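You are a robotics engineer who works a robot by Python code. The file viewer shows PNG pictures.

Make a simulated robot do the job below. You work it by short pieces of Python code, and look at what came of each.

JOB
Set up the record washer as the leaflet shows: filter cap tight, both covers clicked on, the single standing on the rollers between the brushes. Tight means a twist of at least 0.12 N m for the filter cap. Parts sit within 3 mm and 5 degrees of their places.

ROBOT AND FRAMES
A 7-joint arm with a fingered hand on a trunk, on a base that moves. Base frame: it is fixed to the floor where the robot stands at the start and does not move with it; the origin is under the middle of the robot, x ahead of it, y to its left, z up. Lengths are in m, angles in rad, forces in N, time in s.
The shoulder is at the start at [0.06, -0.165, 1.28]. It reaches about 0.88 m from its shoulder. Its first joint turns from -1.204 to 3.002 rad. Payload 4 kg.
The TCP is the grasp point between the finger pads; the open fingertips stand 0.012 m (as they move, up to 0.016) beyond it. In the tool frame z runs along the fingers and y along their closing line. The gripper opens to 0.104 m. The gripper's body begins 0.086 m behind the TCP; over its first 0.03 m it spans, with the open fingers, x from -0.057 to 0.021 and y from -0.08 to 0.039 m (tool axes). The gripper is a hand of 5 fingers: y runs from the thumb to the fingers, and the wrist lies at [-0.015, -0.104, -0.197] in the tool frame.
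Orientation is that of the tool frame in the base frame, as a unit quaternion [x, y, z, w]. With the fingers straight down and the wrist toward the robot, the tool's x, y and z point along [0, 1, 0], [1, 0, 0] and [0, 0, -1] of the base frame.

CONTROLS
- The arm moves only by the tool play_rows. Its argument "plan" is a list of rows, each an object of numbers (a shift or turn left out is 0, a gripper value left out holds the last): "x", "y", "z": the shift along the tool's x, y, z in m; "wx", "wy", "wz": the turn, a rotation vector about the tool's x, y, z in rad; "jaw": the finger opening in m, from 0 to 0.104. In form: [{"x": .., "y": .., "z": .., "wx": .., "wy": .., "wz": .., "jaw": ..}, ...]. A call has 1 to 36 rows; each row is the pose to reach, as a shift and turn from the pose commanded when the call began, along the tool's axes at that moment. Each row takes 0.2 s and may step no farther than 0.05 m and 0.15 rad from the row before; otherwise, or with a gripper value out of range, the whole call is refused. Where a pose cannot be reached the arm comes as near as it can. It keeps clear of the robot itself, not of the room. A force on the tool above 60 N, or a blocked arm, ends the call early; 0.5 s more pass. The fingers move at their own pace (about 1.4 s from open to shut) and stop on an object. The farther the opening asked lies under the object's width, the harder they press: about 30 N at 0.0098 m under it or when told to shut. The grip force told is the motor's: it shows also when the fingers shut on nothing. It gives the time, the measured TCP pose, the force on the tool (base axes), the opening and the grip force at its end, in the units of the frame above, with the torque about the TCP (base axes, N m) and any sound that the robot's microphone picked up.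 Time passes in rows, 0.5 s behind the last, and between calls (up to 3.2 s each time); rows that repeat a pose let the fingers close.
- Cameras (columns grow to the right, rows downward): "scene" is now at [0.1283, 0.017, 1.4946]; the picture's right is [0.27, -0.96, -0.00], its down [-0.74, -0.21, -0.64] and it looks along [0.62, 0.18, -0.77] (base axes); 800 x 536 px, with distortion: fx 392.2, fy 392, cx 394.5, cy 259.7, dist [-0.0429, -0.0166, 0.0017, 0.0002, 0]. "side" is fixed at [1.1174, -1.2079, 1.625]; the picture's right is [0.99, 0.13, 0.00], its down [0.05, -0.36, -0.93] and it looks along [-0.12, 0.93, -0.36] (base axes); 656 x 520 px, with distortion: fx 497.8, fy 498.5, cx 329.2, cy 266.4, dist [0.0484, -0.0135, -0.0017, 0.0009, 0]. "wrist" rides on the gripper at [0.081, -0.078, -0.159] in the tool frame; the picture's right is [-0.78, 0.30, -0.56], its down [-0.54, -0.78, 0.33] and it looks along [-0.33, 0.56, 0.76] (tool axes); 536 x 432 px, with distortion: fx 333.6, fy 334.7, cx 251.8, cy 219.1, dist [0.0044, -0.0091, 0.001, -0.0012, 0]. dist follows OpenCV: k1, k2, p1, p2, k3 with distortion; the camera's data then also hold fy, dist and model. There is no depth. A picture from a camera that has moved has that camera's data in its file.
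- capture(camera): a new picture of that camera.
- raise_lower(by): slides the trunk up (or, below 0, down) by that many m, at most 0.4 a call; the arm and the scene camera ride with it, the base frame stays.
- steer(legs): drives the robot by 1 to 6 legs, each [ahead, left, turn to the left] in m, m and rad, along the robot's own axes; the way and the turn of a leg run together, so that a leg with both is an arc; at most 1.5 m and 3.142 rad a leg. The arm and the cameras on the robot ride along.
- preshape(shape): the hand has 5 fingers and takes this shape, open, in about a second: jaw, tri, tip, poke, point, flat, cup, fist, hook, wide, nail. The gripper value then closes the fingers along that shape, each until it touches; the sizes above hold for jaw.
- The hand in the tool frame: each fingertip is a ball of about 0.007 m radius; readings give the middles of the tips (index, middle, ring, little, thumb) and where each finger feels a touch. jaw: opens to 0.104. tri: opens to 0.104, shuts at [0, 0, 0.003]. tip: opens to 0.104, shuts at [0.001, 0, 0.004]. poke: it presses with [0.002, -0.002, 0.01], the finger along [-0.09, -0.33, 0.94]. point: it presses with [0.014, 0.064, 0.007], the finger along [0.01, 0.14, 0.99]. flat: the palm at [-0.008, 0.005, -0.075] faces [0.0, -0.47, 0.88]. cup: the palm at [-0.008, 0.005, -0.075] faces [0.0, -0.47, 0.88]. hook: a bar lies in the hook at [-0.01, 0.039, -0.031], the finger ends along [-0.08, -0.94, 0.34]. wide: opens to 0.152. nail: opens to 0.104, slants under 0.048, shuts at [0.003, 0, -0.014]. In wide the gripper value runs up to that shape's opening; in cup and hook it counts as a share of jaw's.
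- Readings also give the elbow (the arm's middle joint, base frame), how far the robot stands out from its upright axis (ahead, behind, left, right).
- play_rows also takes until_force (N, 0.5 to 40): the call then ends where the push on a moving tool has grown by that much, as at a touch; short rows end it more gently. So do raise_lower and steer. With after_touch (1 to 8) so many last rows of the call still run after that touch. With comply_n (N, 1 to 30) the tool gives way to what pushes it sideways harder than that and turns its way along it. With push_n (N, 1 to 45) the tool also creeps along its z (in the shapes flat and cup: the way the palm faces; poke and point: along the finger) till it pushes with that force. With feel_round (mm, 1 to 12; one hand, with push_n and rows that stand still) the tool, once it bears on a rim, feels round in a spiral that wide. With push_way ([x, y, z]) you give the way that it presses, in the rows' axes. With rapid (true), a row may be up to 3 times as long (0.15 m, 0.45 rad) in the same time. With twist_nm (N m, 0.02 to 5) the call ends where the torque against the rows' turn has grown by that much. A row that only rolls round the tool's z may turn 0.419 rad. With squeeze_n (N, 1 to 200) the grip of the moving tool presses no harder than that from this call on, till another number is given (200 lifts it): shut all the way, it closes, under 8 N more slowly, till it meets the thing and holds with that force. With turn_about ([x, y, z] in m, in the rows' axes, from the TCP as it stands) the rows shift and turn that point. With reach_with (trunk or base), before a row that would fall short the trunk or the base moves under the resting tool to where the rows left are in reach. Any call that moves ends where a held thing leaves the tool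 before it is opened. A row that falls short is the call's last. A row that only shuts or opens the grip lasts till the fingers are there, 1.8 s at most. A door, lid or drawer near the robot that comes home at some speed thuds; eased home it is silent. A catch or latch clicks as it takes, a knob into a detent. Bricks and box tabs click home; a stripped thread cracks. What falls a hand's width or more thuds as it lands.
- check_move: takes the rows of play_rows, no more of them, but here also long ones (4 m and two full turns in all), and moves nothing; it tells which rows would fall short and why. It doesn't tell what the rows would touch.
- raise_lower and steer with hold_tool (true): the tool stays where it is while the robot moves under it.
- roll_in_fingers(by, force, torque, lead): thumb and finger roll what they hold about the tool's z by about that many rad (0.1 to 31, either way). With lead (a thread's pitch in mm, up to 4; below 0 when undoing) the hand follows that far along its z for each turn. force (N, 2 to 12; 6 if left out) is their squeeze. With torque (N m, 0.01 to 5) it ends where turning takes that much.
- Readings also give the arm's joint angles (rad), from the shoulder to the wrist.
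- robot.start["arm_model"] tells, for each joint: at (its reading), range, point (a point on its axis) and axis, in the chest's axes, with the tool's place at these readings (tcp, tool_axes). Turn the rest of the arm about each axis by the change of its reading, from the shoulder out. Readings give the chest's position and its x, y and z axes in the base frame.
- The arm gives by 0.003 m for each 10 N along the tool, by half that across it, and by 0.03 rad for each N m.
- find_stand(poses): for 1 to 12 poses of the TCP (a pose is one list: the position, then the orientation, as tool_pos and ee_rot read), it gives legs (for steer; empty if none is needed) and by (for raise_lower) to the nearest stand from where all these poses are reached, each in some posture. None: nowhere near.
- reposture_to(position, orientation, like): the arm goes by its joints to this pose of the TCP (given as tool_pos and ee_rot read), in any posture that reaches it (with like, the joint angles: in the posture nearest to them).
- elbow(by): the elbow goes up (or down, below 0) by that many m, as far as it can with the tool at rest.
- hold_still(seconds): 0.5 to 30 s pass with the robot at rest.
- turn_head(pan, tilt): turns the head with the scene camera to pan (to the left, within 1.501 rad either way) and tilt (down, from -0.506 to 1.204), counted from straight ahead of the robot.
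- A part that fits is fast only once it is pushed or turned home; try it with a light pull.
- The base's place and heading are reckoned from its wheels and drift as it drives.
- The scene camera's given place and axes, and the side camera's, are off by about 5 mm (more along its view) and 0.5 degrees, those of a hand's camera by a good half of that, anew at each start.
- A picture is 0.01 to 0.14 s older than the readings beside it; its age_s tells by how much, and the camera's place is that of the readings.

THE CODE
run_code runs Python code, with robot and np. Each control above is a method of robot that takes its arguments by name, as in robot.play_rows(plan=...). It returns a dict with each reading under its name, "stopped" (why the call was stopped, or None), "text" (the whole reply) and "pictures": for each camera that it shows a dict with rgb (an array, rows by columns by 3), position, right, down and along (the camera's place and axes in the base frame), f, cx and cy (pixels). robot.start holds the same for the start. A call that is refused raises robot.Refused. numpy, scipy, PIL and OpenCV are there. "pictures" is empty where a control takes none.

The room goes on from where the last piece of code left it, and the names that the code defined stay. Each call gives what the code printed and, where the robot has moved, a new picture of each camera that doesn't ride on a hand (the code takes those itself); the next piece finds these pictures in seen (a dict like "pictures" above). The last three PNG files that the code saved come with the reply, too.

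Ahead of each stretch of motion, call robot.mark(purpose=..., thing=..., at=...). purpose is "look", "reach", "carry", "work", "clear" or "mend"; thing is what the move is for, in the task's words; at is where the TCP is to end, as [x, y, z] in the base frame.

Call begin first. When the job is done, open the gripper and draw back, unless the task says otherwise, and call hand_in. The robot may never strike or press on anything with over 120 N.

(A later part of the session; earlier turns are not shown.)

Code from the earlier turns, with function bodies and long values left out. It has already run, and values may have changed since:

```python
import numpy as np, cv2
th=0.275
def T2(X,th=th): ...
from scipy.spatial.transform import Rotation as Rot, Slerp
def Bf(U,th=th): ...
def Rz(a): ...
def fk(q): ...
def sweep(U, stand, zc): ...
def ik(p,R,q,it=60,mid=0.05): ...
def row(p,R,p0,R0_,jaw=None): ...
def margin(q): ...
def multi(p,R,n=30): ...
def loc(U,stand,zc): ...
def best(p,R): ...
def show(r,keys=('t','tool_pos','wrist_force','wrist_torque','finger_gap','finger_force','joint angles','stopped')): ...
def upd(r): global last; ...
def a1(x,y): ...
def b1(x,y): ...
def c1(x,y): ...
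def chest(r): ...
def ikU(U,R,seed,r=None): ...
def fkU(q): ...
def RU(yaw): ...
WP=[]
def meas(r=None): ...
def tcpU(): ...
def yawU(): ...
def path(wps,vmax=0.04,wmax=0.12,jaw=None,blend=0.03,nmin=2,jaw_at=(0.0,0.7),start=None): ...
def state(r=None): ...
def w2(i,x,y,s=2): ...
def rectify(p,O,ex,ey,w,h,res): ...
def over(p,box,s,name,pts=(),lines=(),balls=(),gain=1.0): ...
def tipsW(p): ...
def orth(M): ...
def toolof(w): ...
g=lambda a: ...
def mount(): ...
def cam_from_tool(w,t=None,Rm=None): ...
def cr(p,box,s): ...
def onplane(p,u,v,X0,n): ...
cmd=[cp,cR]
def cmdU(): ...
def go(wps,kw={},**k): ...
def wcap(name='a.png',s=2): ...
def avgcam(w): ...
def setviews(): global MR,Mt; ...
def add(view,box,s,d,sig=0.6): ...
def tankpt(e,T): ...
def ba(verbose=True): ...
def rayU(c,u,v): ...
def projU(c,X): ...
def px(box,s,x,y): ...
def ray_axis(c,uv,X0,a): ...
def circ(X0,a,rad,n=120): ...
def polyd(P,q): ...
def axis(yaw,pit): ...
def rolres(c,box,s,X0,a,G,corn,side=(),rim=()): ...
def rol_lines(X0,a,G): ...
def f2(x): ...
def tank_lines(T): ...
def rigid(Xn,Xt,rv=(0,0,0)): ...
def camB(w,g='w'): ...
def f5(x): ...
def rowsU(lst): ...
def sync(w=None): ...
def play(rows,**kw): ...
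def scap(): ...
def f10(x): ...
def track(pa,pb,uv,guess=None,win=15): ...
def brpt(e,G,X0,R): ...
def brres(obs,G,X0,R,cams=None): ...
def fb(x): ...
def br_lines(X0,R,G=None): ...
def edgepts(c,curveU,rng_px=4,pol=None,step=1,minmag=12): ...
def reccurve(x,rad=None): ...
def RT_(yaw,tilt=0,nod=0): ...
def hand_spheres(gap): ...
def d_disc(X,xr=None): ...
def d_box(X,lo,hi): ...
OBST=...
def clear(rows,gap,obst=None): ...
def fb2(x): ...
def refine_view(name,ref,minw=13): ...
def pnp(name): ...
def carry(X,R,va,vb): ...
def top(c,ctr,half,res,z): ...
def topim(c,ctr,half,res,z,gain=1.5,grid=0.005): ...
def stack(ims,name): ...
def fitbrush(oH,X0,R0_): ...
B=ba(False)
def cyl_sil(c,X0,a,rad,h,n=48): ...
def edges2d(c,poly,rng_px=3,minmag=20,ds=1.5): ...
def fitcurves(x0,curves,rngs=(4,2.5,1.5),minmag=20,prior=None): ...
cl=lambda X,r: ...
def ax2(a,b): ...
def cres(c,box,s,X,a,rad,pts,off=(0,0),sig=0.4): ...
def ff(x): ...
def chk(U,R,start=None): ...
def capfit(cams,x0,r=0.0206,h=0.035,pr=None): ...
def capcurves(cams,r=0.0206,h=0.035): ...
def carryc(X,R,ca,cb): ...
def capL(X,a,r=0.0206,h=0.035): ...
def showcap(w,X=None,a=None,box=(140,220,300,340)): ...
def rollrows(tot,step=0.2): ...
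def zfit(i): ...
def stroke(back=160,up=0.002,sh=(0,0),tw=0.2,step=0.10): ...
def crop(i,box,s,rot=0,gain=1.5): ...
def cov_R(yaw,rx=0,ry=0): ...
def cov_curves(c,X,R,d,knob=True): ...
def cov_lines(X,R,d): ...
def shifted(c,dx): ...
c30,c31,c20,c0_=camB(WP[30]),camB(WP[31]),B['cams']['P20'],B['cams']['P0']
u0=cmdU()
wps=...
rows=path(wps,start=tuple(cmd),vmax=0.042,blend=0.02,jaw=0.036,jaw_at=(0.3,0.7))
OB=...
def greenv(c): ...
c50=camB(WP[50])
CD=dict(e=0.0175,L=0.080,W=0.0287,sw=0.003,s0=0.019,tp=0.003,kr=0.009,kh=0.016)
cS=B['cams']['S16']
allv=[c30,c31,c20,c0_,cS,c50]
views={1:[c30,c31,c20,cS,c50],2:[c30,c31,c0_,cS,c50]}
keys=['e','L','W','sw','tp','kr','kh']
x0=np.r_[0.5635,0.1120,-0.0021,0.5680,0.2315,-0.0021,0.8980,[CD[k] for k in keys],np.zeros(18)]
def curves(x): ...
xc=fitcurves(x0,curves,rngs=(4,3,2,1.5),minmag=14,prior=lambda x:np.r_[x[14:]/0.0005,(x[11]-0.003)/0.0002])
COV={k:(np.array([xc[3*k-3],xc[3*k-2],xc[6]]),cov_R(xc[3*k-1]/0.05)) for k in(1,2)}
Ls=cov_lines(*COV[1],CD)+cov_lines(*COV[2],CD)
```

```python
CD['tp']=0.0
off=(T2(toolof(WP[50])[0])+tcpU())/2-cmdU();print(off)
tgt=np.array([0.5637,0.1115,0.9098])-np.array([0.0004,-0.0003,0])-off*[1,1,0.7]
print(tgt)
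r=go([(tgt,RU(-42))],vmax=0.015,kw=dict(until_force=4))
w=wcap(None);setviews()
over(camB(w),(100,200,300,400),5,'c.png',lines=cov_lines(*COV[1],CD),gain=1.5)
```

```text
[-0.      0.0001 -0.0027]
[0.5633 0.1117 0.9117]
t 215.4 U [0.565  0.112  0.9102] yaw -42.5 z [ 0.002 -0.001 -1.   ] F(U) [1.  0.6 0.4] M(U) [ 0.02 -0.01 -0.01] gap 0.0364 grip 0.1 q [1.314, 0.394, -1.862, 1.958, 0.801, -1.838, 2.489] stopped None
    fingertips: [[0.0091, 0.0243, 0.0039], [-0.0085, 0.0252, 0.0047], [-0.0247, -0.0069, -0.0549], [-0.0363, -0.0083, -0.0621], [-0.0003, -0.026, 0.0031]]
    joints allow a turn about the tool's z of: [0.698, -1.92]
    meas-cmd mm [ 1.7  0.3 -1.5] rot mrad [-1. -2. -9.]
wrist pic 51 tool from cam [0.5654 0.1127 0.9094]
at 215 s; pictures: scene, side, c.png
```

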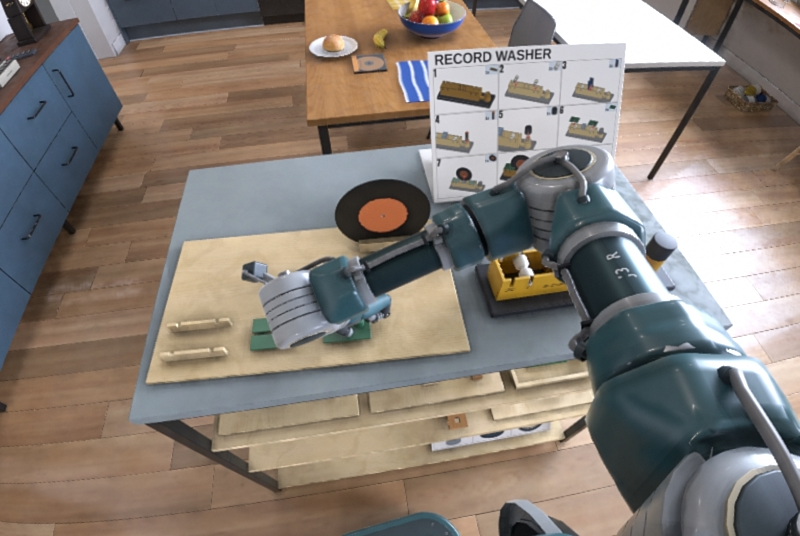

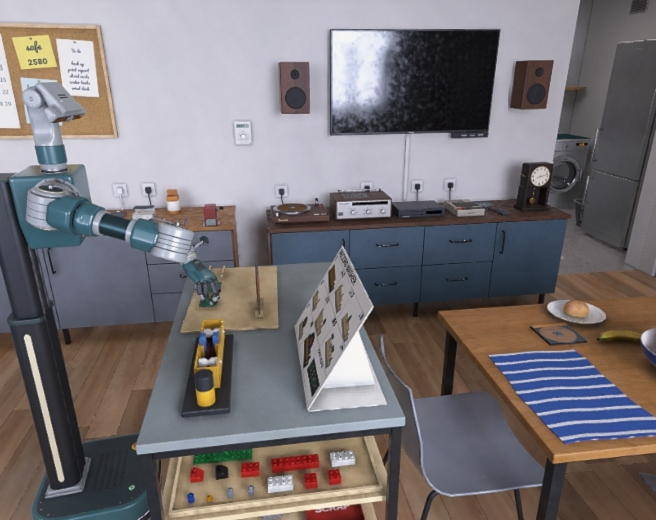

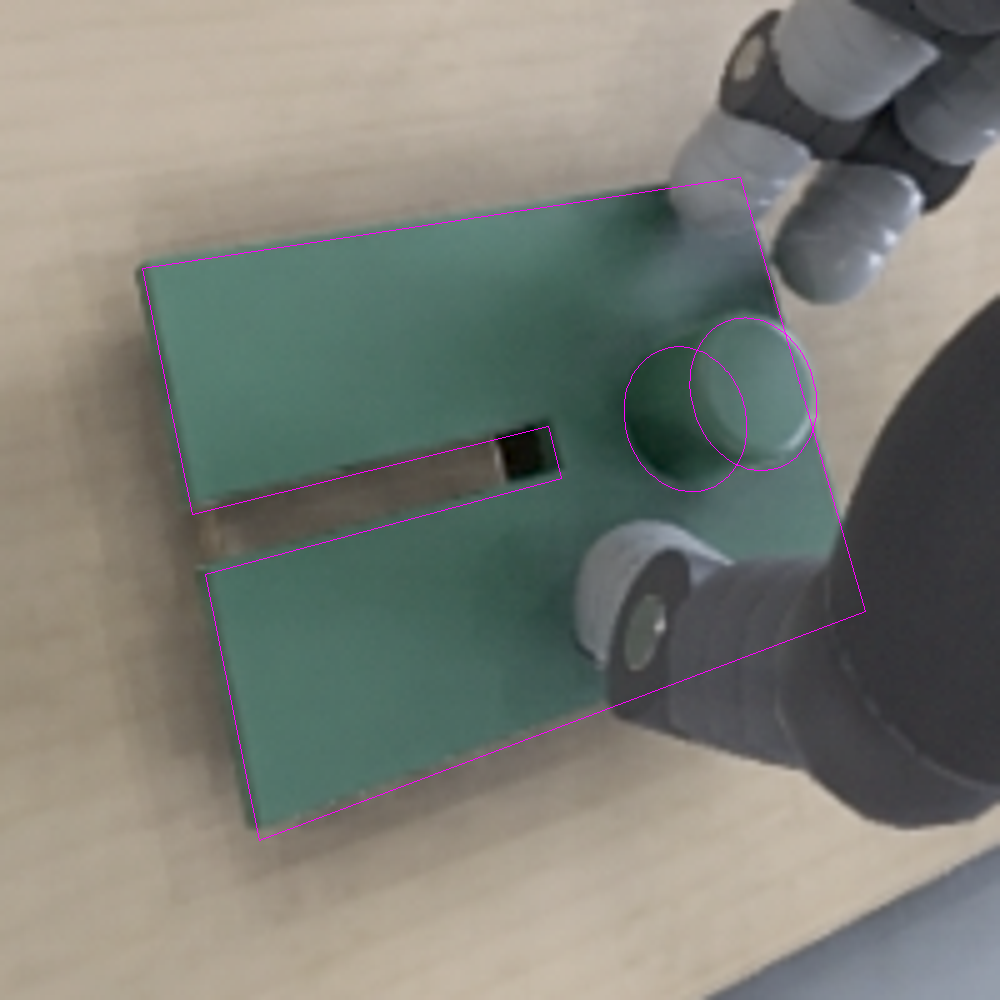

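```python
r=play([{'jaw':0.0},{'jaw':0.0}],squeeze_n=12)
w=wcap(None);setviews()
def covfit(c,X,R,tilt=False,zsig=0.0005,mask=None,knob=True,rngs=(5,3,2,1.5)):
    def mk(x): return x[:3],Rot.from_rotvec(x[3:6]/0.05).as_matrix()@R
    def curves(x):
        X_,R_=mk(x);return cov_curves(c,X_,R_,CD,knob=knob)
    ts=0.05*(0.05 if tilt else 0.002)
    x=fitcurves(np.r_[X,0,0,0],curves,rngs=rngs,minmag=14,prior=lambda x:np.r_[[(x[2]-X[2])/zsig/5]*25,[x[3]/ts/5]*25,[x[4]/ts/5]*25])
    X_,R_=mk(x);print('cover',X_.round(4),'yaw',np.degrees(np.arctan2(R_[1,0],R_[0,0])).round(2),'normal',R_[:,2].round(4));return X_,R_
c51=camB(WP[51]);c52=camB(WP[52])
Xa,Ra=covfit(c51,*COV[1],zsig=0.0002)
Xb,Rb=covfit(c52,*COV[1],zsig=0.0002)
over(c52,(100,200,300,400),5,'c.png',lines=cov_lines(Xb,Rb,CD),gain=1.5)
```

```text
t 217.1 U [0.565  0.112  0.9107] yaw -42.4 z [ 0.005 -0.003 -1.   ] F(U) [-0.4 -1.1  0.7] M(U) [-0.02  0.03 -0.01] gap 0.0066 grip 7.9 q [1.316, 0.394, -1.862, 1.96, 0.801, -1.838, 2.489] stopped None
    mean force: [-0.04, -0.1, 0.44]
    fingertips: [[0.0083, 0.0082, 0.0043], [-0.0091, 0.0108, 0.0059], [-0.0257, -0.0063, -0.0569], [-0.0365, -0.0068, -0.0629], [-0.0001, -0.0155, 0.0032]]
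    touch: [[0.0048, 0.0036, 0.0037], [-0.0068, 0.007, 0.0051], -, -, [-0.0009, -0.0105, 0.0029]]
    joints allow a turn about the tool's z of: [0.698, -1.92]
    meas-cmd mm [ 1.7  0.3 -1. ] rot mrad [-3. -5. -7.]
wrist pic 52 tool from cam [0.5654 0.1126 0.9099]
n 321 med 0.14
cover [0.5645 0.1108 0.8974] yaw -2.28 normal [ 0.0003 -0.      1.    ]
n 334 med 0.02
cover [0.5628 0.1113 0.8975] yaw -4.05 normal [0.0002 0.0001 1.    ]
at 217 s; pictures: scene, side, c.png
```

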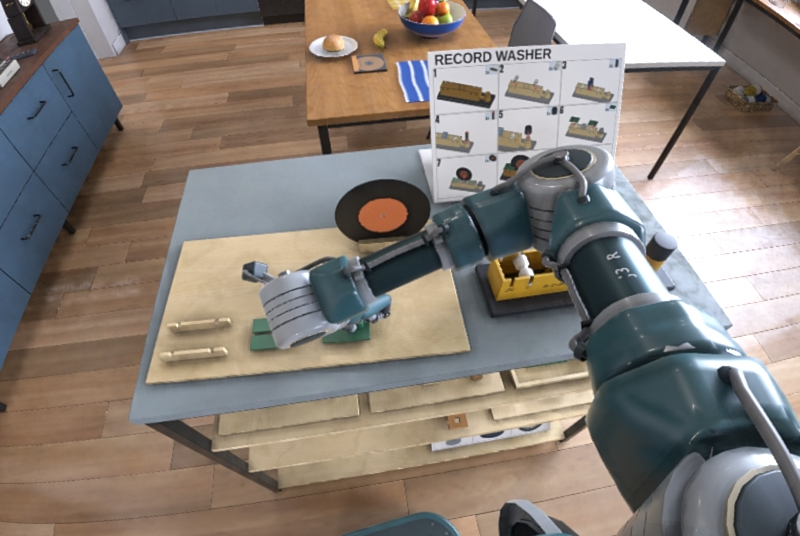

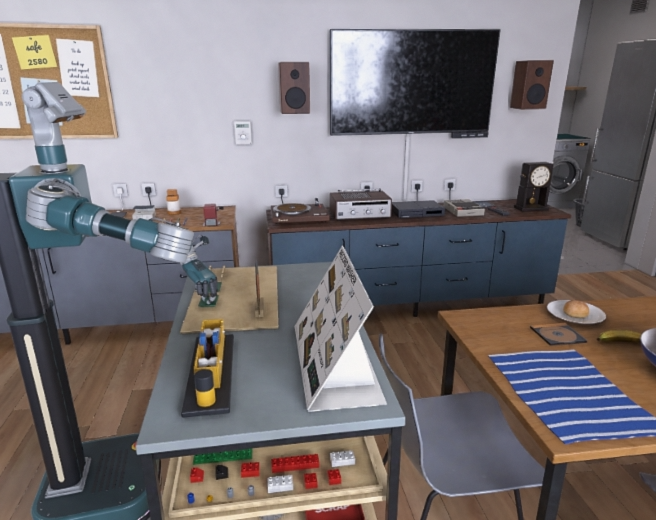

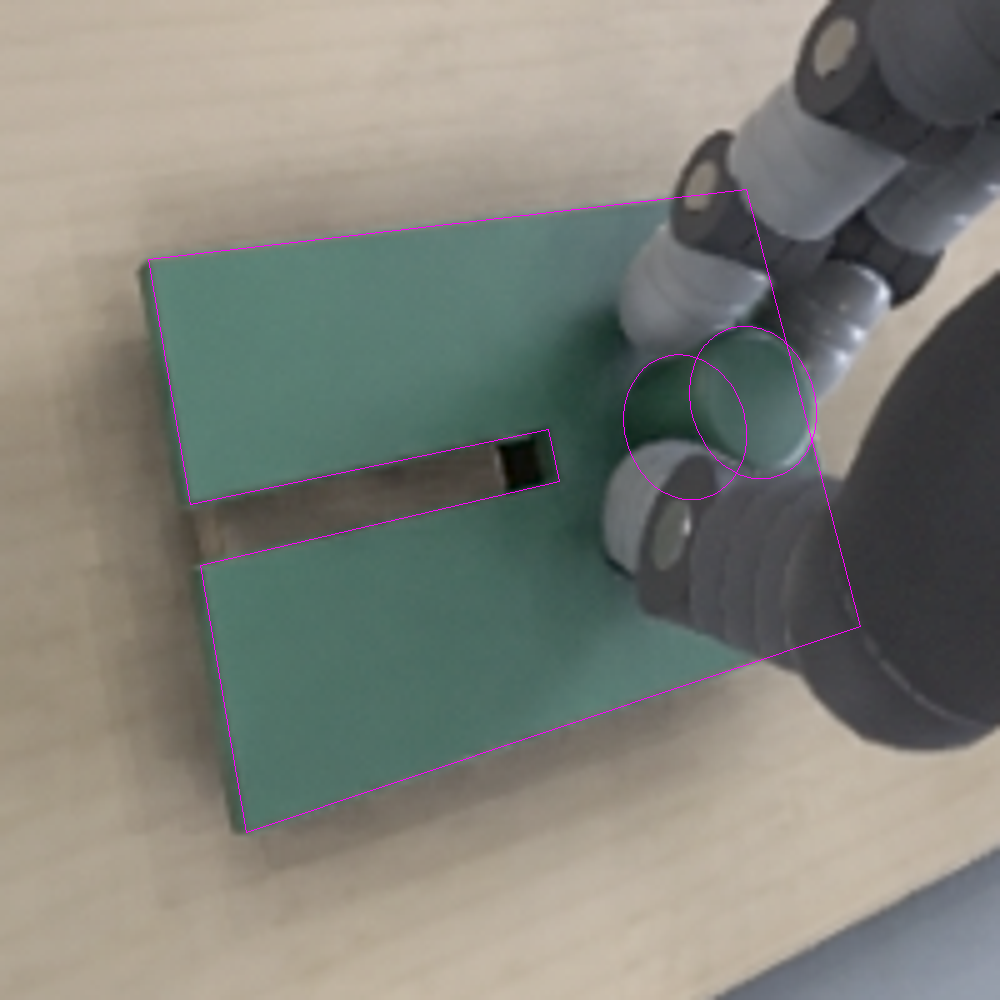

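```python
T=B['T']
KR=tankpt('0,-(L-0.0185),0.003',T);KL=tankpt('0,(L-0.0185),0.003',T);print(KR,KL)
robot.mark(purpose='carry',thing='cover',at=list(Bf(KR+[0,0,0.013])))
Ut,Rt=rigid(Xb,KR+[0.0022,0,0.0125],(0,0,4.27));print(Ut)
u0=cmdU()
wps=[(u0+[0,0,0.03],None),([0.575,0.03,1.02],None),([Ut[0],-0.34,1.025],Rt),(Ut+[0,0,0.025],Rt),(Ut,Rt)]
r=go(wps,vmax=0.036,blend=0.015,kw=dict(squeeze_n=9))
w=wcap('w.png');setviews()
c=camB(w);Xp,Rp=carryc(Xb,Rb,c52,c);print(Xp)
Xc,Rc_=covfit(c,Xp,Rp,tilt=True,zsig=0.0007)
over(c,(60,180,300,420),4.5,'c.png',lines=cov_lines(Xc,Rc_,CD)+tank_lines(T),gain=1.5)
```

```text
[ 0.6019 -0.3741  0.9594] [ 0.601  -0.1515  0.9594]
[ 0.6045 -0.3737  0.986 ]
t 221.1 U [ 0.6039 -0.3732  0.986 ] yaw -38.2 z [ 0.002 -0.006 -1.   ] F(U) [-0.1 -0.6 -0.1] M(U) [-0.01 -0.01  0.  ] gap 0.0095 grip 9.1 q [1.517, 1.667, -1.813, 1.869, 0.836, -0.995, 1.26] stopped None
    fingertips: [[0.0091, 0.0074, 0.0044], [-0.0091, 0.0091, 0.0044], [-0.0253, -0.0058, -0.0659], [-0.0368, -0.0057, -0.0704], [0.0013, -0.0151, 0.002]]
    touch: [[0.0048, 0.0053, 0.0041], [-0.0071, 0.0061, 0.0047], -, -, [0.0, -0.0104, 0.003]]
    joints allow a turn about the tool's z of: [2.269, -3.491]
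    meas-cmd mm [-0.6  0.4 -0. ] rot mrad [-6. -2. -8.]
wrist pic 53 tool from cam [ 0.6049 -0.3739  0.9862]
[ 0.6021 -0.3748  0.9734]
n 361 med 0.24
cover [ 0.6027 -0.3736  0.9763] yaw -4.37 normal [0.0066 0.0283 0.9996]
at 221 s; pictures: scene, side, w.png, c.png
```

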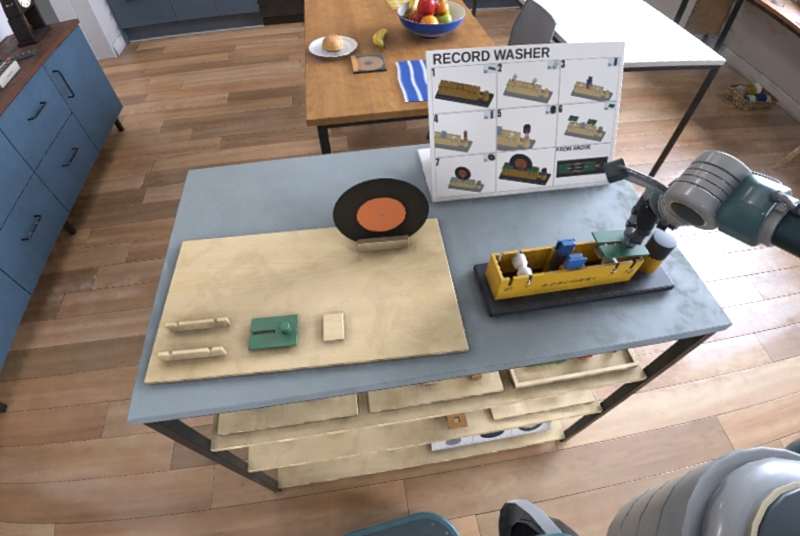

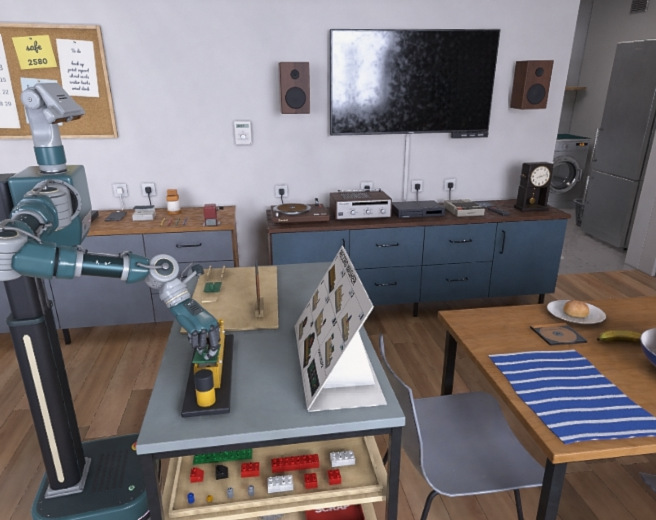

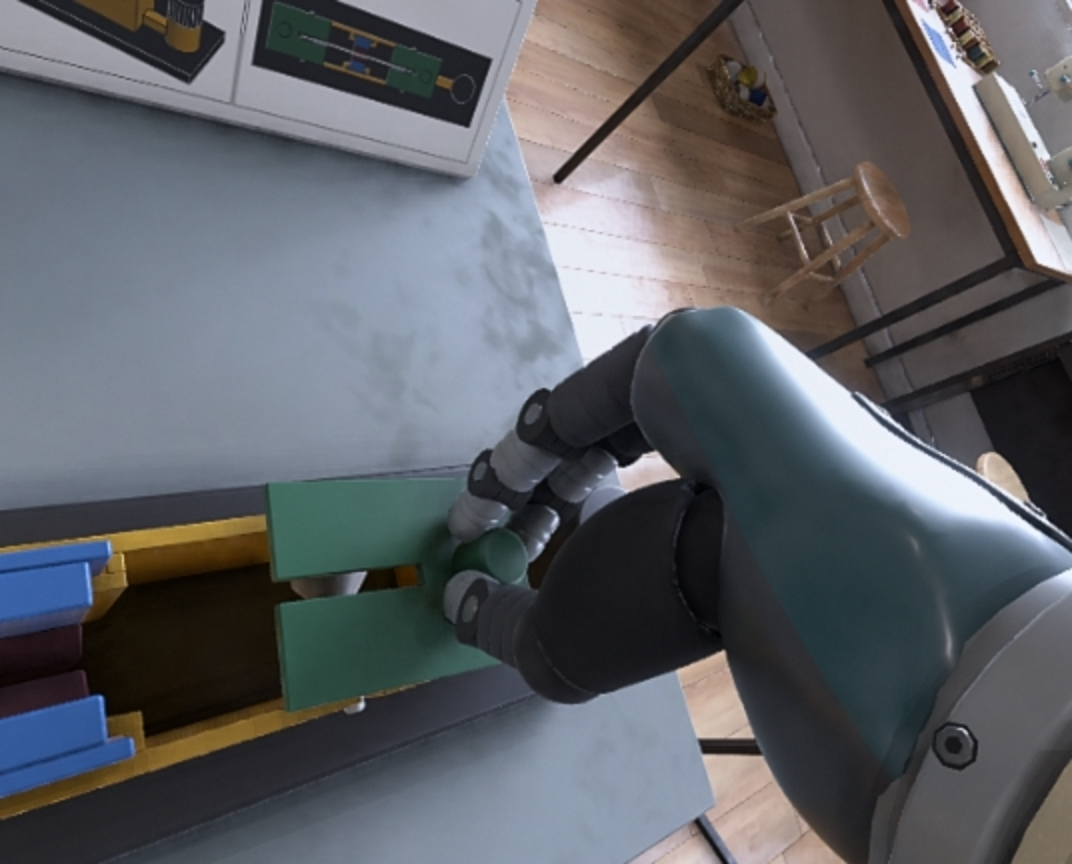

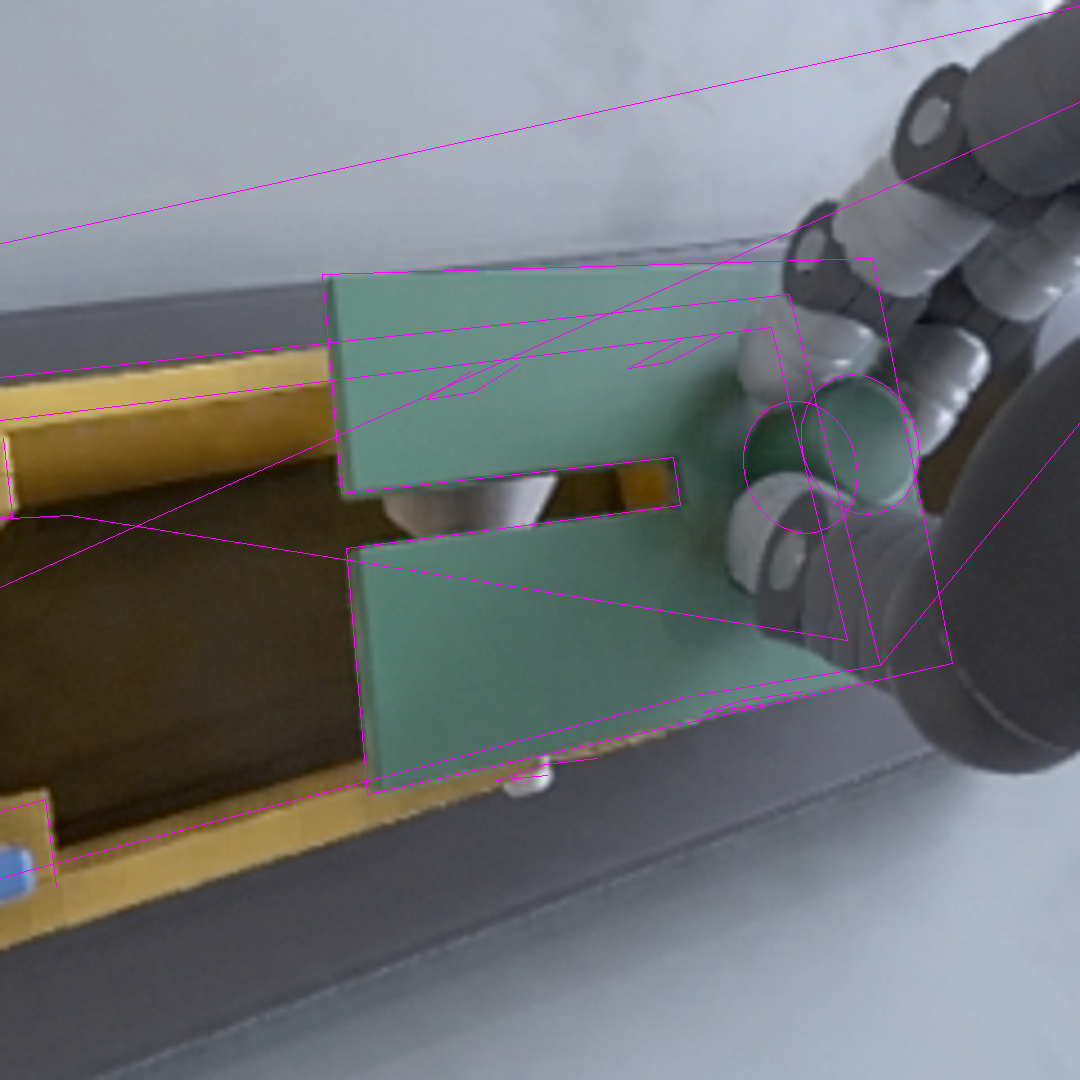

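```python
def seg(T,a,b,n=8): 
    p,q=tankpt(a,T),tankpt(b,T);return np.array([p+(q-p)*s for s in np.linspace(0,1,n)])
def cov_edges(c,X,R,d,spec,tp=0.003):
    """spec: name->(z, s0, s1) ; names: R(+a side) Lf(-a side) F1,F2 (front) S1,S2 (slot) E (end)"""
    X=np.array(X);e,L,W,sw,s0=[d[k] for k in('e','L','W','sw','s0')];f=L-e
    E_={'R':((W,-e),(W,f)),'Lf':((-W,-e),(-W,f)),'F1':((W,f),(sw,f)),'F2':((-W,f),(-sw,f)),'S1':((sw,s0),(sw,f)),'S2':((-sw,s0),(-sw,f)),'E':((-W,-e),(W,-e)),'S0':((-sw,s0),(sw,s0))}
    out=[]
    for k,(z,a,b) in spec.items():
        p,q=map(np.array,E_[k.rstrip('_')]);P_=np.array([np.r_[p+(q-p)*s,-z*tp] for s in np.linspace(a,b,6)])
        out.append((c,projU(c,X+P_@R.T)))
    return out
def tank_segs(sg=-1):
    s='-' if sg<0 else ''
    return [seg(T,f'{a},{s}0.022,0',f'{a},{s}L,0') for a in('W','W-t','-W','-W+t')]+[seg(T,f'-W,{s}L,0',f'W,{s}L,0'),seg(T,f'-W+t,{s}(L-t),0',f'W-t,{s}(L-t),0')]+[seg(T,f'{m}(W-t),{s}c1,0',f'{m}(W-t-cd),{s}c1,0') for m in('','-')]
TB=lambda sg:[x@Rz(th).T for x in tank_segs(sg)]
S,D=scap();cs=camB(S,'s');cd=dict(B['cams']['D']);cd['rgb']=D['rgb']
c=camB(WP[53])
spec={'R':(0,0.32,0.97),'Lf':(0,0.2,0.97),'F1':(1,0.05,0.95),'F2':(1,0.05,0.95),'S1':(0,0.05,0.95),'S2':(0,0.05,0.95)}
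def mk(x): return x[:3],Rot.from_rotvec(x[3:6]/0.05).as_matrix()@Rc_
def curves(x):
    X_,R_=mk(x);return cov_edges(c,X_,R_,CD,spec)+[(c,projU(c,circ(X_+R_[:,2]*CD['kh'],R_[:,2],CD['kr'])))]
x=fitcurves(np.r_[Xp,0,0,0],curves,rngs=(4,2,1.2),minmag=14,prior=lambda x:np.r_[[(x[2]-Xp[2])/0.004]*9])
Xc,Rc2=mk(x);print(Xc,np.degrees(np.arctan2(Rc2[1,0],Rc2[0,0])),Rc2[:,2])
Ls=cov_lines(Xc,Rc2,CD)+TB(-1)
over(c,(20,200,300,400),5,'a.png',lines=Ls,gain=1.5)
over(cs,(570,210,680,290),11,'b.png',lines=Ls,gain=1.3)
over(cd,(180,325,240,395),13,'c.png',lines=Ls,gain=1.3)
```

```text
n 268 med 0.19
[ 0.6028 -0.3741  0.9752] -4.156687664644873 [ 0.0111 -0.0181  0.9998]
at 221 s; pictures: a.png, b.png, c.png
```

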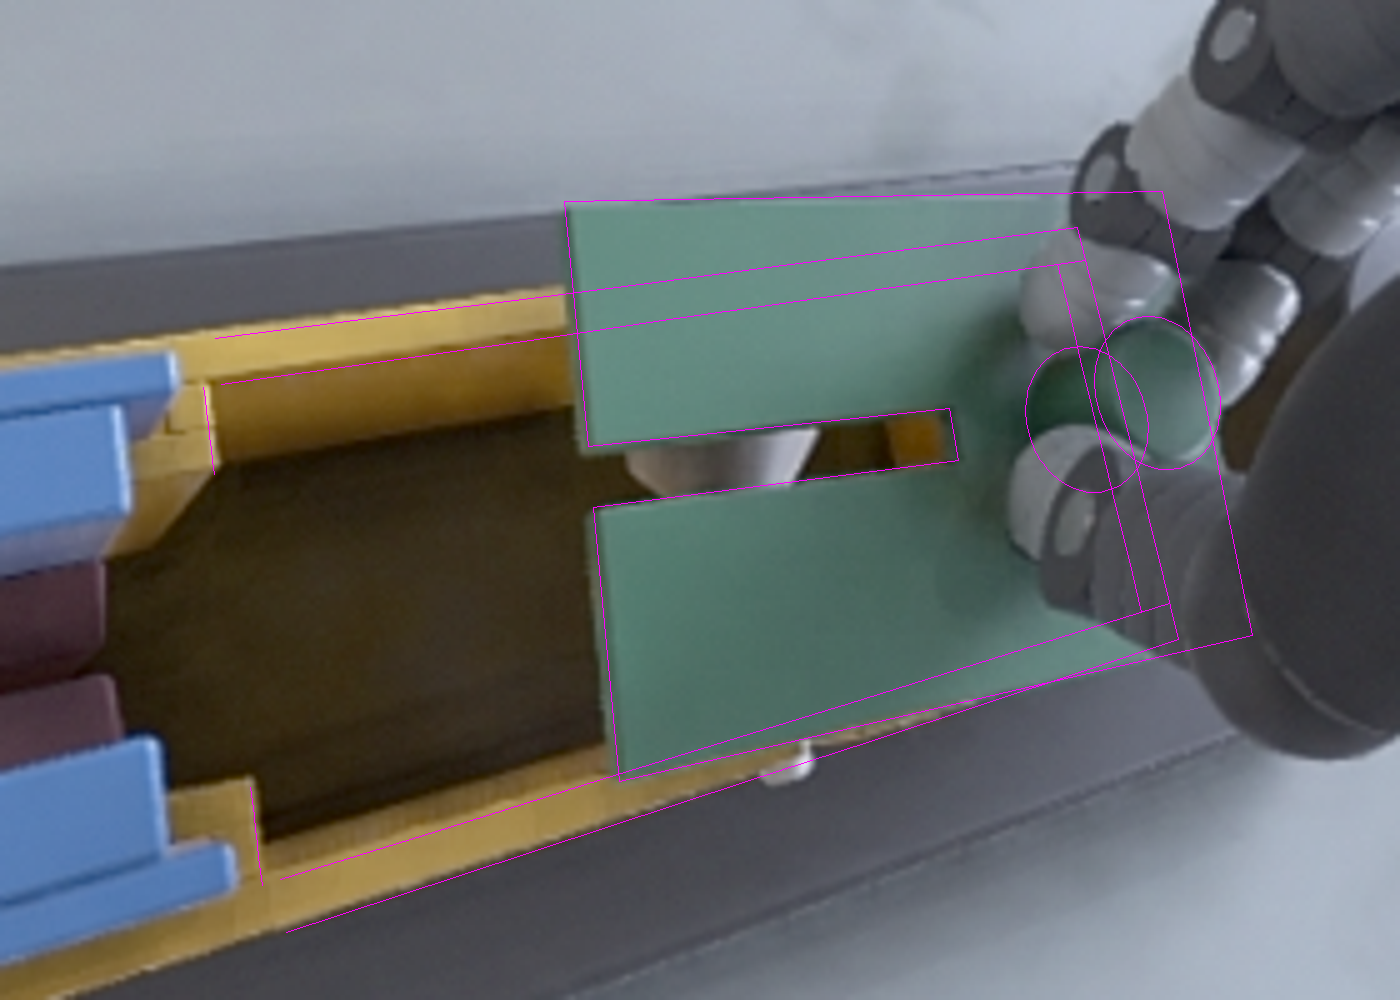

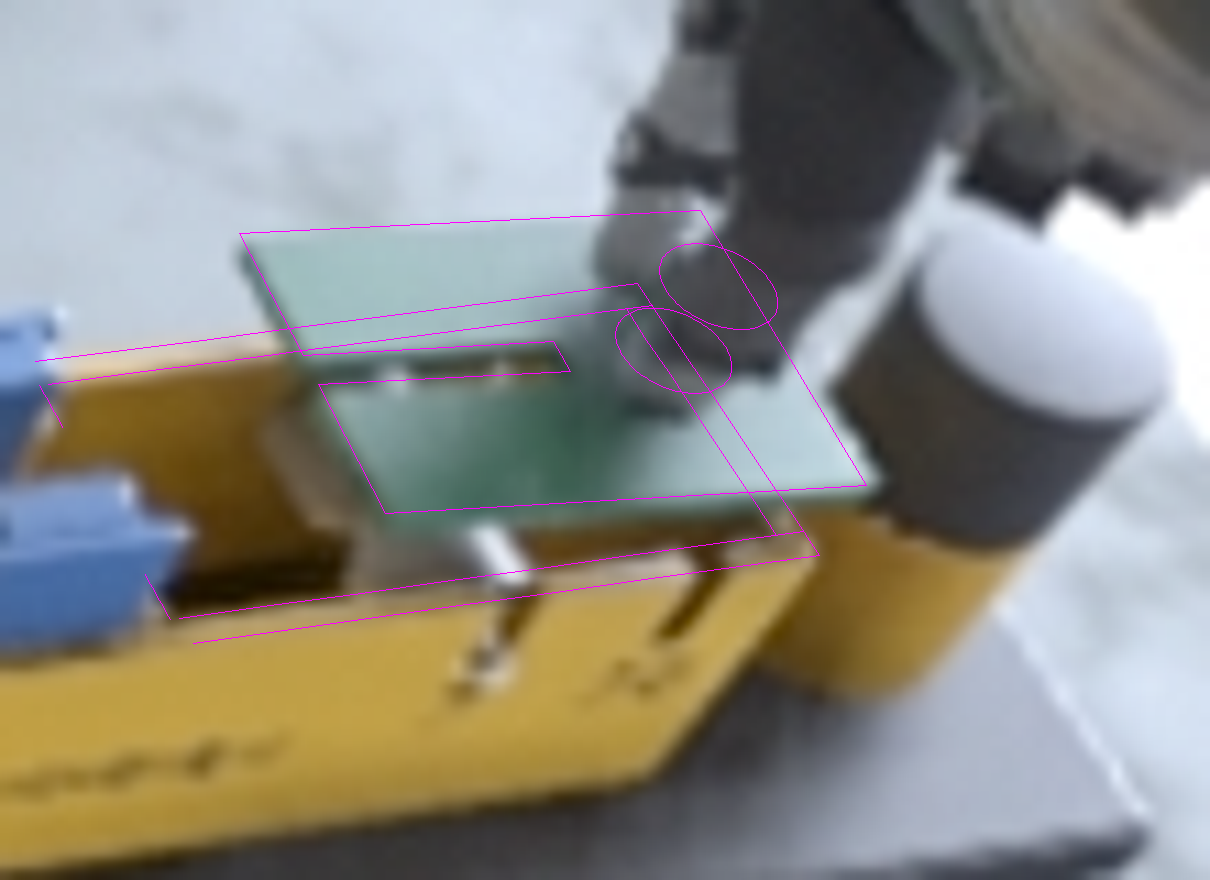

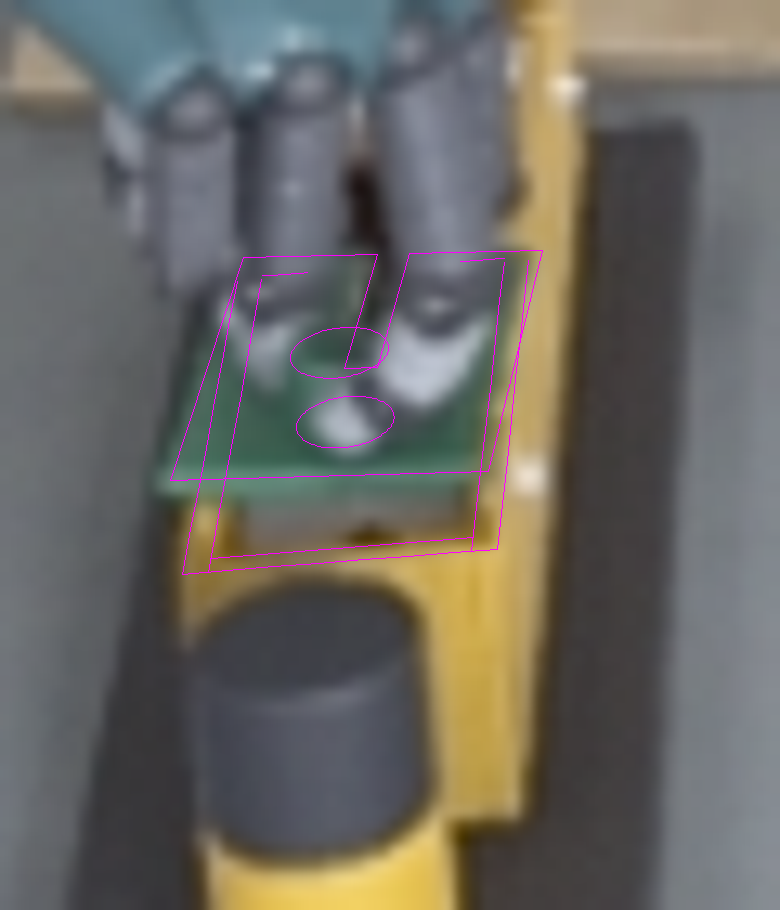

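```python
Ut,Rt=rigid(Xc,[Xc[0]-0.0004,Xc[1],Xc[2]-0.007],(-0.4,-0.3,4.35))
r=go([(Ut,Rt)],vmax=0.004,wmax=0.03,kw=dict(until_force=3))
w=wcap(None);setviews()
def covmeas(w,Xp,Rp,spec,sg=-1,box=(20,200,300,400),sbox=(570,210,680,290),dbox=(180,325,240,395),tsel=(0,1,2,3,6,7),trng=(0,0.4)):
    c=camB(w)
    def mk(x): return x[:3],Rot.from_rotvec(x[3:6]/0.05).as_matrix()@Rp
    def curves(x):
        X_,R_=mk(x);return cov_edges(c,X_,R_,CD,spec)+[(c,projU(c,circ(X_+R_[:,2]*CD['kh'],R_[:,2],CD['kr'])))]
    x=fitcurves(np.r_[Xp,0,0,0],curves,rngs=(4,2,1.2),minmag=14,prior=lambda x:np.r_[[(x[2]-Xp[2])/0.004]*9])
    X,R=mk(x);print('cover',X,'yaw',np.degrees(np.arctan2(R[1,0],R[0,0])).round(2),'n',R[:,2])
    ts=tank_segs(sg)
    def curves(x):
        o=[]
        for i in tsel:
            s_=ts[i]
            if i<4: s_=s_[0]+(s_[-1]-s_[0])*np.linspace(*trng,6)[:,None]
            o.append((c,projU(c,s_+np.r_[x,0])))
        return o
    dx=fitcurves([0,0],curves,rngs=(3,1.5),minmag=14);print('tank seems shifted by mm',(1000*dx).round(2))
    K=(KR if sg<0 else KL)+np.r_[dx,0];print('cover - place mm',(1000*(X-K)).round(1))
    S,D=scap();cs=camB(S,'s');cd=dict(B['cams']['D']);cd['rgb']=D['rgb']
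    Ls=cov_lines(X,R,CD)
    over(c,box,1400/(box[2]-box[0]),'a.png',lines=Ls+[l+Bf(np.r_[dx,0]) for l in TB(sg)],gain=1.5)
    over(cs,sbox,11,'b.png',lines=Ls[:1]+TB(sg),gain=1.3)
    over(cd,dbox,13,'c.png',lines=Ls[:1]+TB(sg),gain=1.3)
    return X,R,K
Xp,Rp=carryc(Xc,Rc2,camB(WP[53]),camB(w));print(Xp)
Xd,Rd,K=covmeas(w,Xp,Rp,spec,trng=(0,0.25))
```

```text
t 222.5 U [ 0.604  -0.3718  0.9773] yaw -33.7 z [ 0.008 -0.005 -1.   ] F(U) [ 0.  -0.2 -1.2] M(U) [-0.02 -0.   -0.05] gap 0.0096 grip 9.1 q [1.496, 1.676, -1.826, 1.857, 0.838, -0.911, 1.201] stopped None
    fingertips: [[0.0091, 0.0074, 0.0044], [-0.0091, 0.0091, 0.0044], [-0.0253, -0.0058, -0.0659], [-0.0368, -0.0057, -0.0704], [0.0009, -0.0143, 0.0022]]
    touch: [[0.0044, 0.0049, 0.0039], [-0.0069, 0.0052, 0.0033], -, -, [-0.0002, -0.0103, 0.0029]]
    joints allow a turn about the tool's z of: [2.269, -3.316]
    meas-cmd mm [ 0.   1.7 -1.7] rot mrad [ 1. -3. -6.]
wrist pic 54 tool from cam [ 0.6041 -0.3724  0.9781]
[ 0.6026 -0.3727  0.9667]
n 315 med 0.2
cover [ 0.6026 -0.3729  0.9668] yaw 0.32 n [ 0.0136 -0.0107  0.9999]
n 177 med 0.23
tank seems shifted by mm [0.96 0.73]
cover - place mm [-0.3  0.5  7.4]
at 223 s; pictures: scene, side, a.png, b.png, c.png
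```

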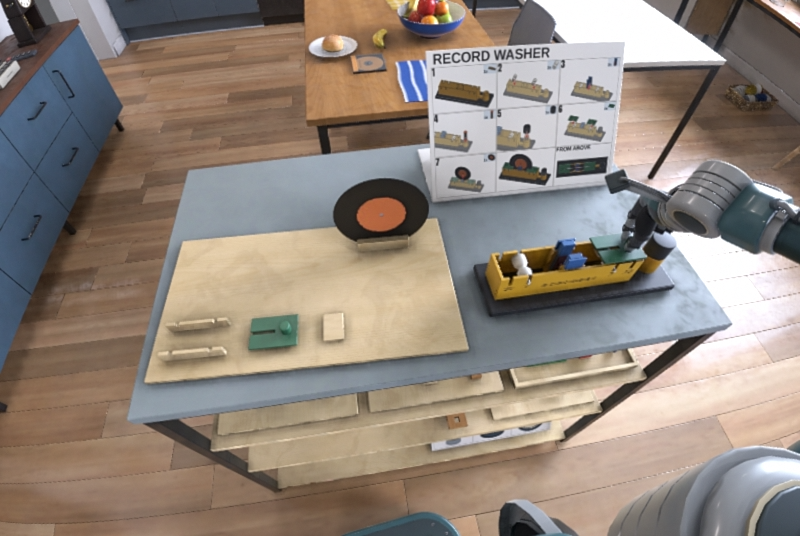

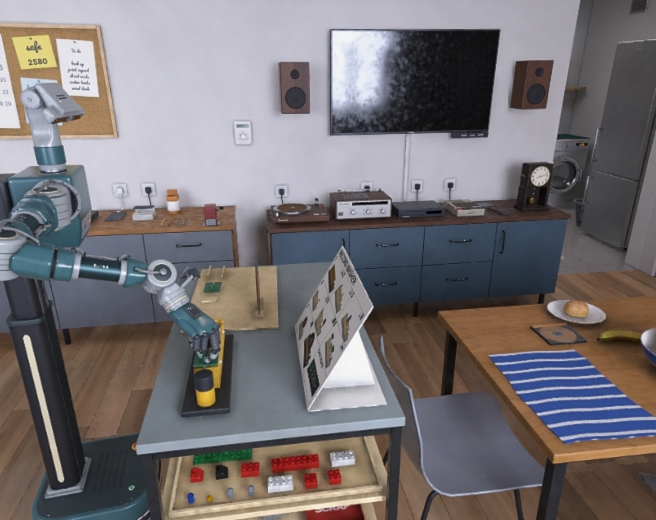

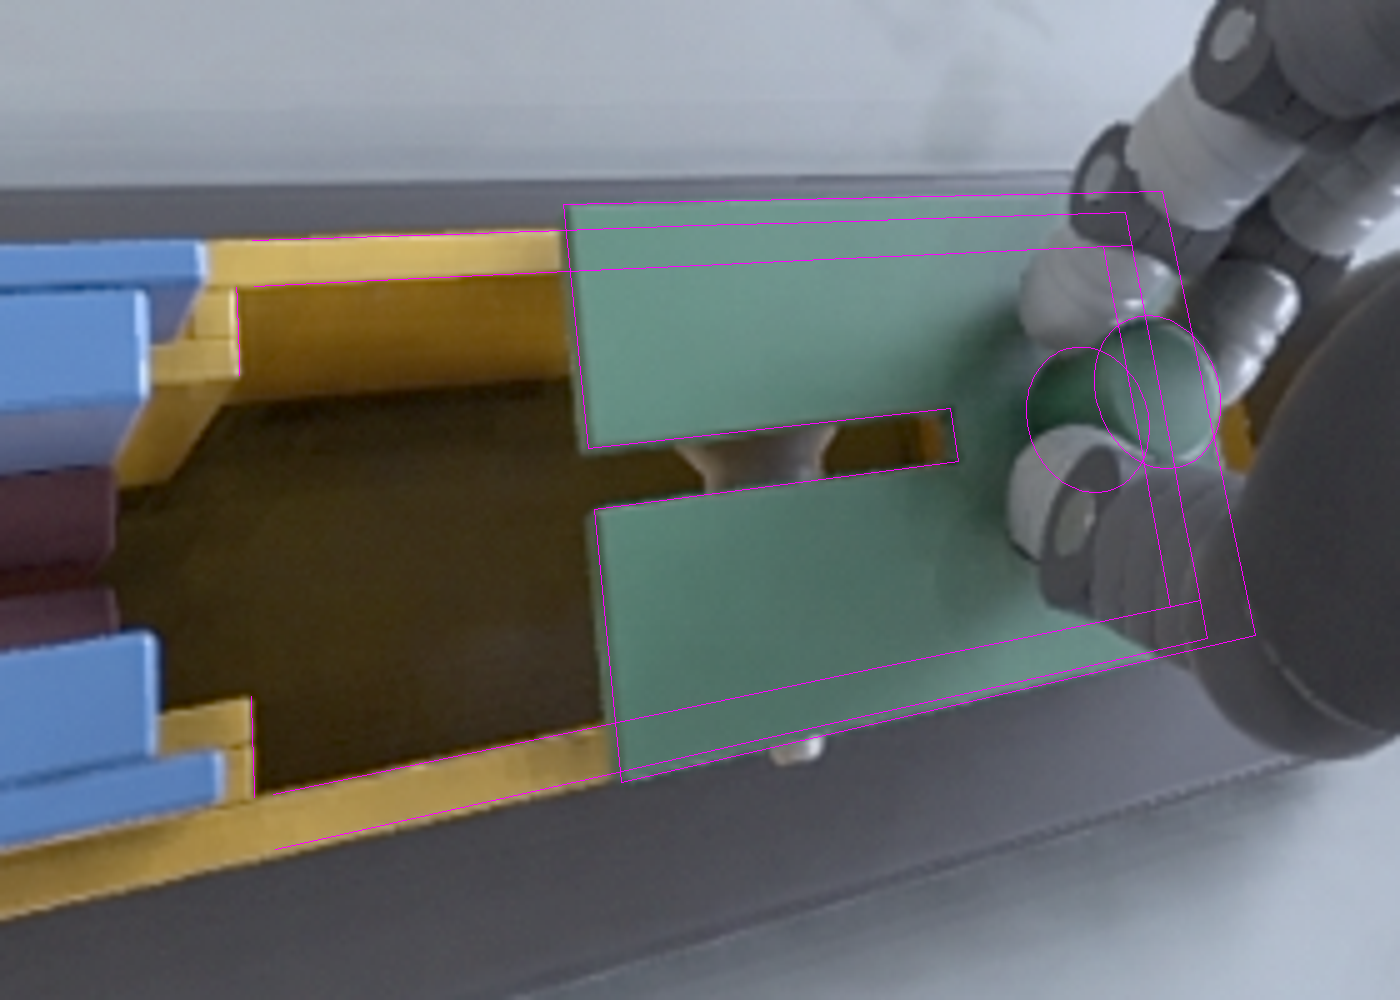

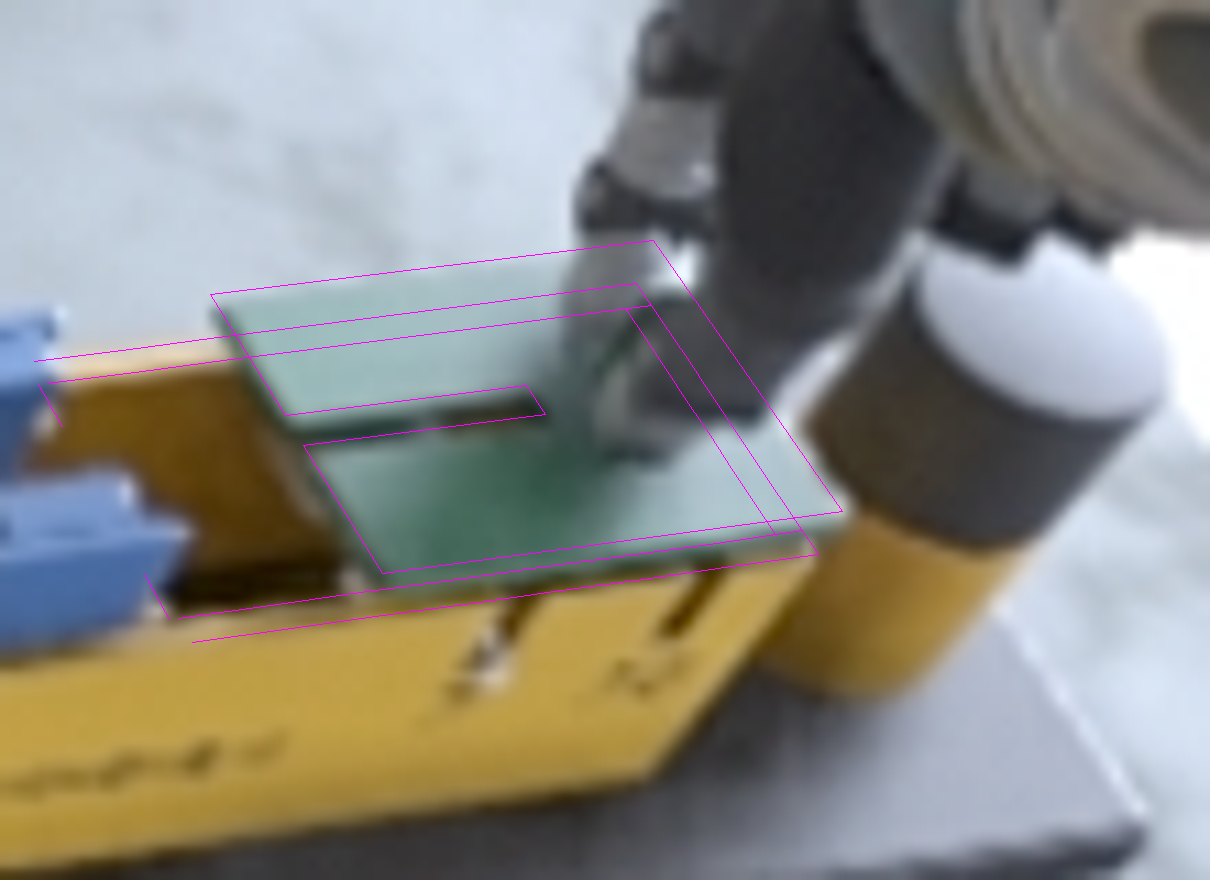

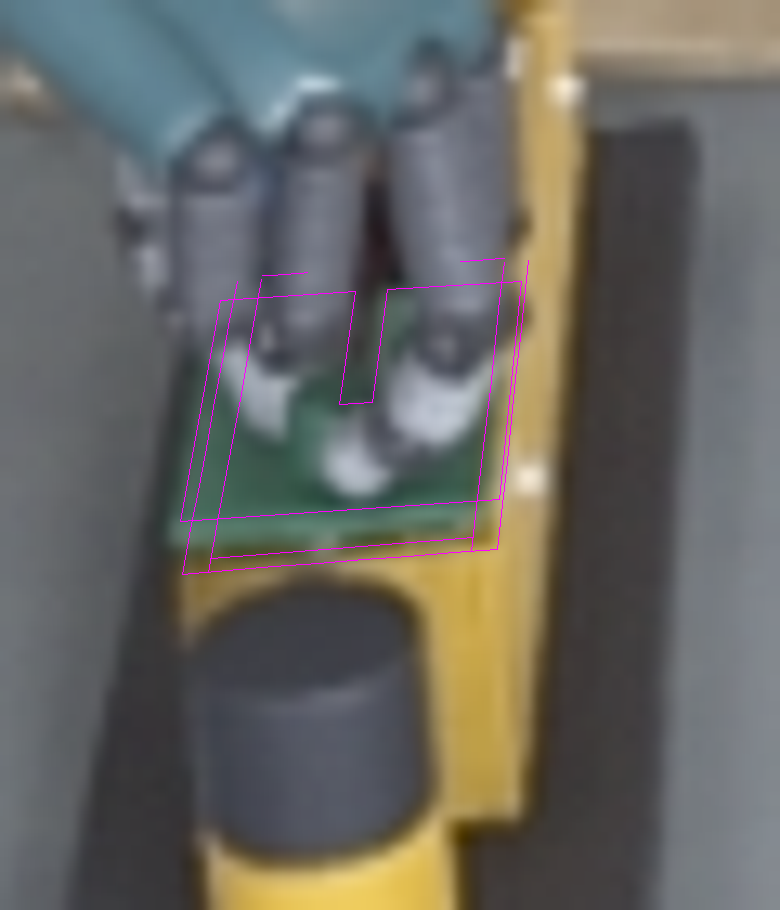

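```python
u0=cmdU()
d=np.array([0.0004,-0.0002,0])
lst=[(u0+d+[0,0,-dz],None,None) for dz in np.arange(0.001,0.0111,0.0015)]
r=play(rowsU(lst),until_force=4.0);print(r['text'][-300:])
w=wcap(None);setviews()
Xp,Rp=carryc(Xd,Rd,camB(WP[54]),camB(w));print(Xp)
Xe,Re,K=covmeas(w,Xp,Rp,spec,trng=(0,0.25))
```

```text
t 224.5 U [ 0.6046 -0.3732  0.9726] yaw -33.7 z [ 0.008 -0.005 -1.   ] F(U) [-1.8  0.9 -0.5] M(U) [0.02 0.02 0.01] gap 0.0079 grip 9.2 q [1.485, 1.669, -1.833, 1.85, 0.827, -0.901, 1.215] stopped stopped in row 7: the force on the tool changed by as much as was asked; the commanded pose now lies on the row's line, as far along as the tool got
    fingertips: [[0.0091, 0.0074, 0.0044], [-0.0104, 0.01, 0.0045], [-0.0253, -0.0058, -0.0659], [-0.0368, -0.0057, -0.0704], [0.0002, -0.0151, 0.0027]]
    touch: [[0.0033, 0.0043, 0.0044], [-0.0071, 0.0063, 0.0039], -, -, [-0.0009, -0.0103, 0.0028]]
    joints allow a turn about the tool's z of: [2.269, -0.524]
    heard: snap
    stopped in row 7: the force on the tool changed by as much as was asked; the commanded pose now lies on the row's line, as far along as the tool got
    meas-cmd mm [0.2 0.5 0. ] rot mrad [ 1. -3. -6.]
, 0.1276, 1.2823]
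chest axes: [[0.9295, 0.3687, -0.0009], [-0.3687, 0.9295, 0.0043], [0.0024, -0.0037, 1.0]]
head pan, tilt: [-0.251, 0.92]
heard: snap
stopped in row 7: the force on the tool changed by as much as was asked; the commanded pose now lies on the row's line, as far along as the tool got
wrist pic 55 tool from cam [ 0.6041 -0.3738  0.9713]
[ 0.6028 -0.3743  0.961 ]
n 304 med 0.19
cover [ 0.6023 -0.3745  0.9605] yaw 0.72 n [0.0013 0.0012 1.    ]
n 182 med 0.23
tank seems shifted by mm [ 0.64 -1.05]
cover - place mm [-0.2  0.6  1.1]
at 224 s; pictures: scene, side, a.png, b.png, c.png
```

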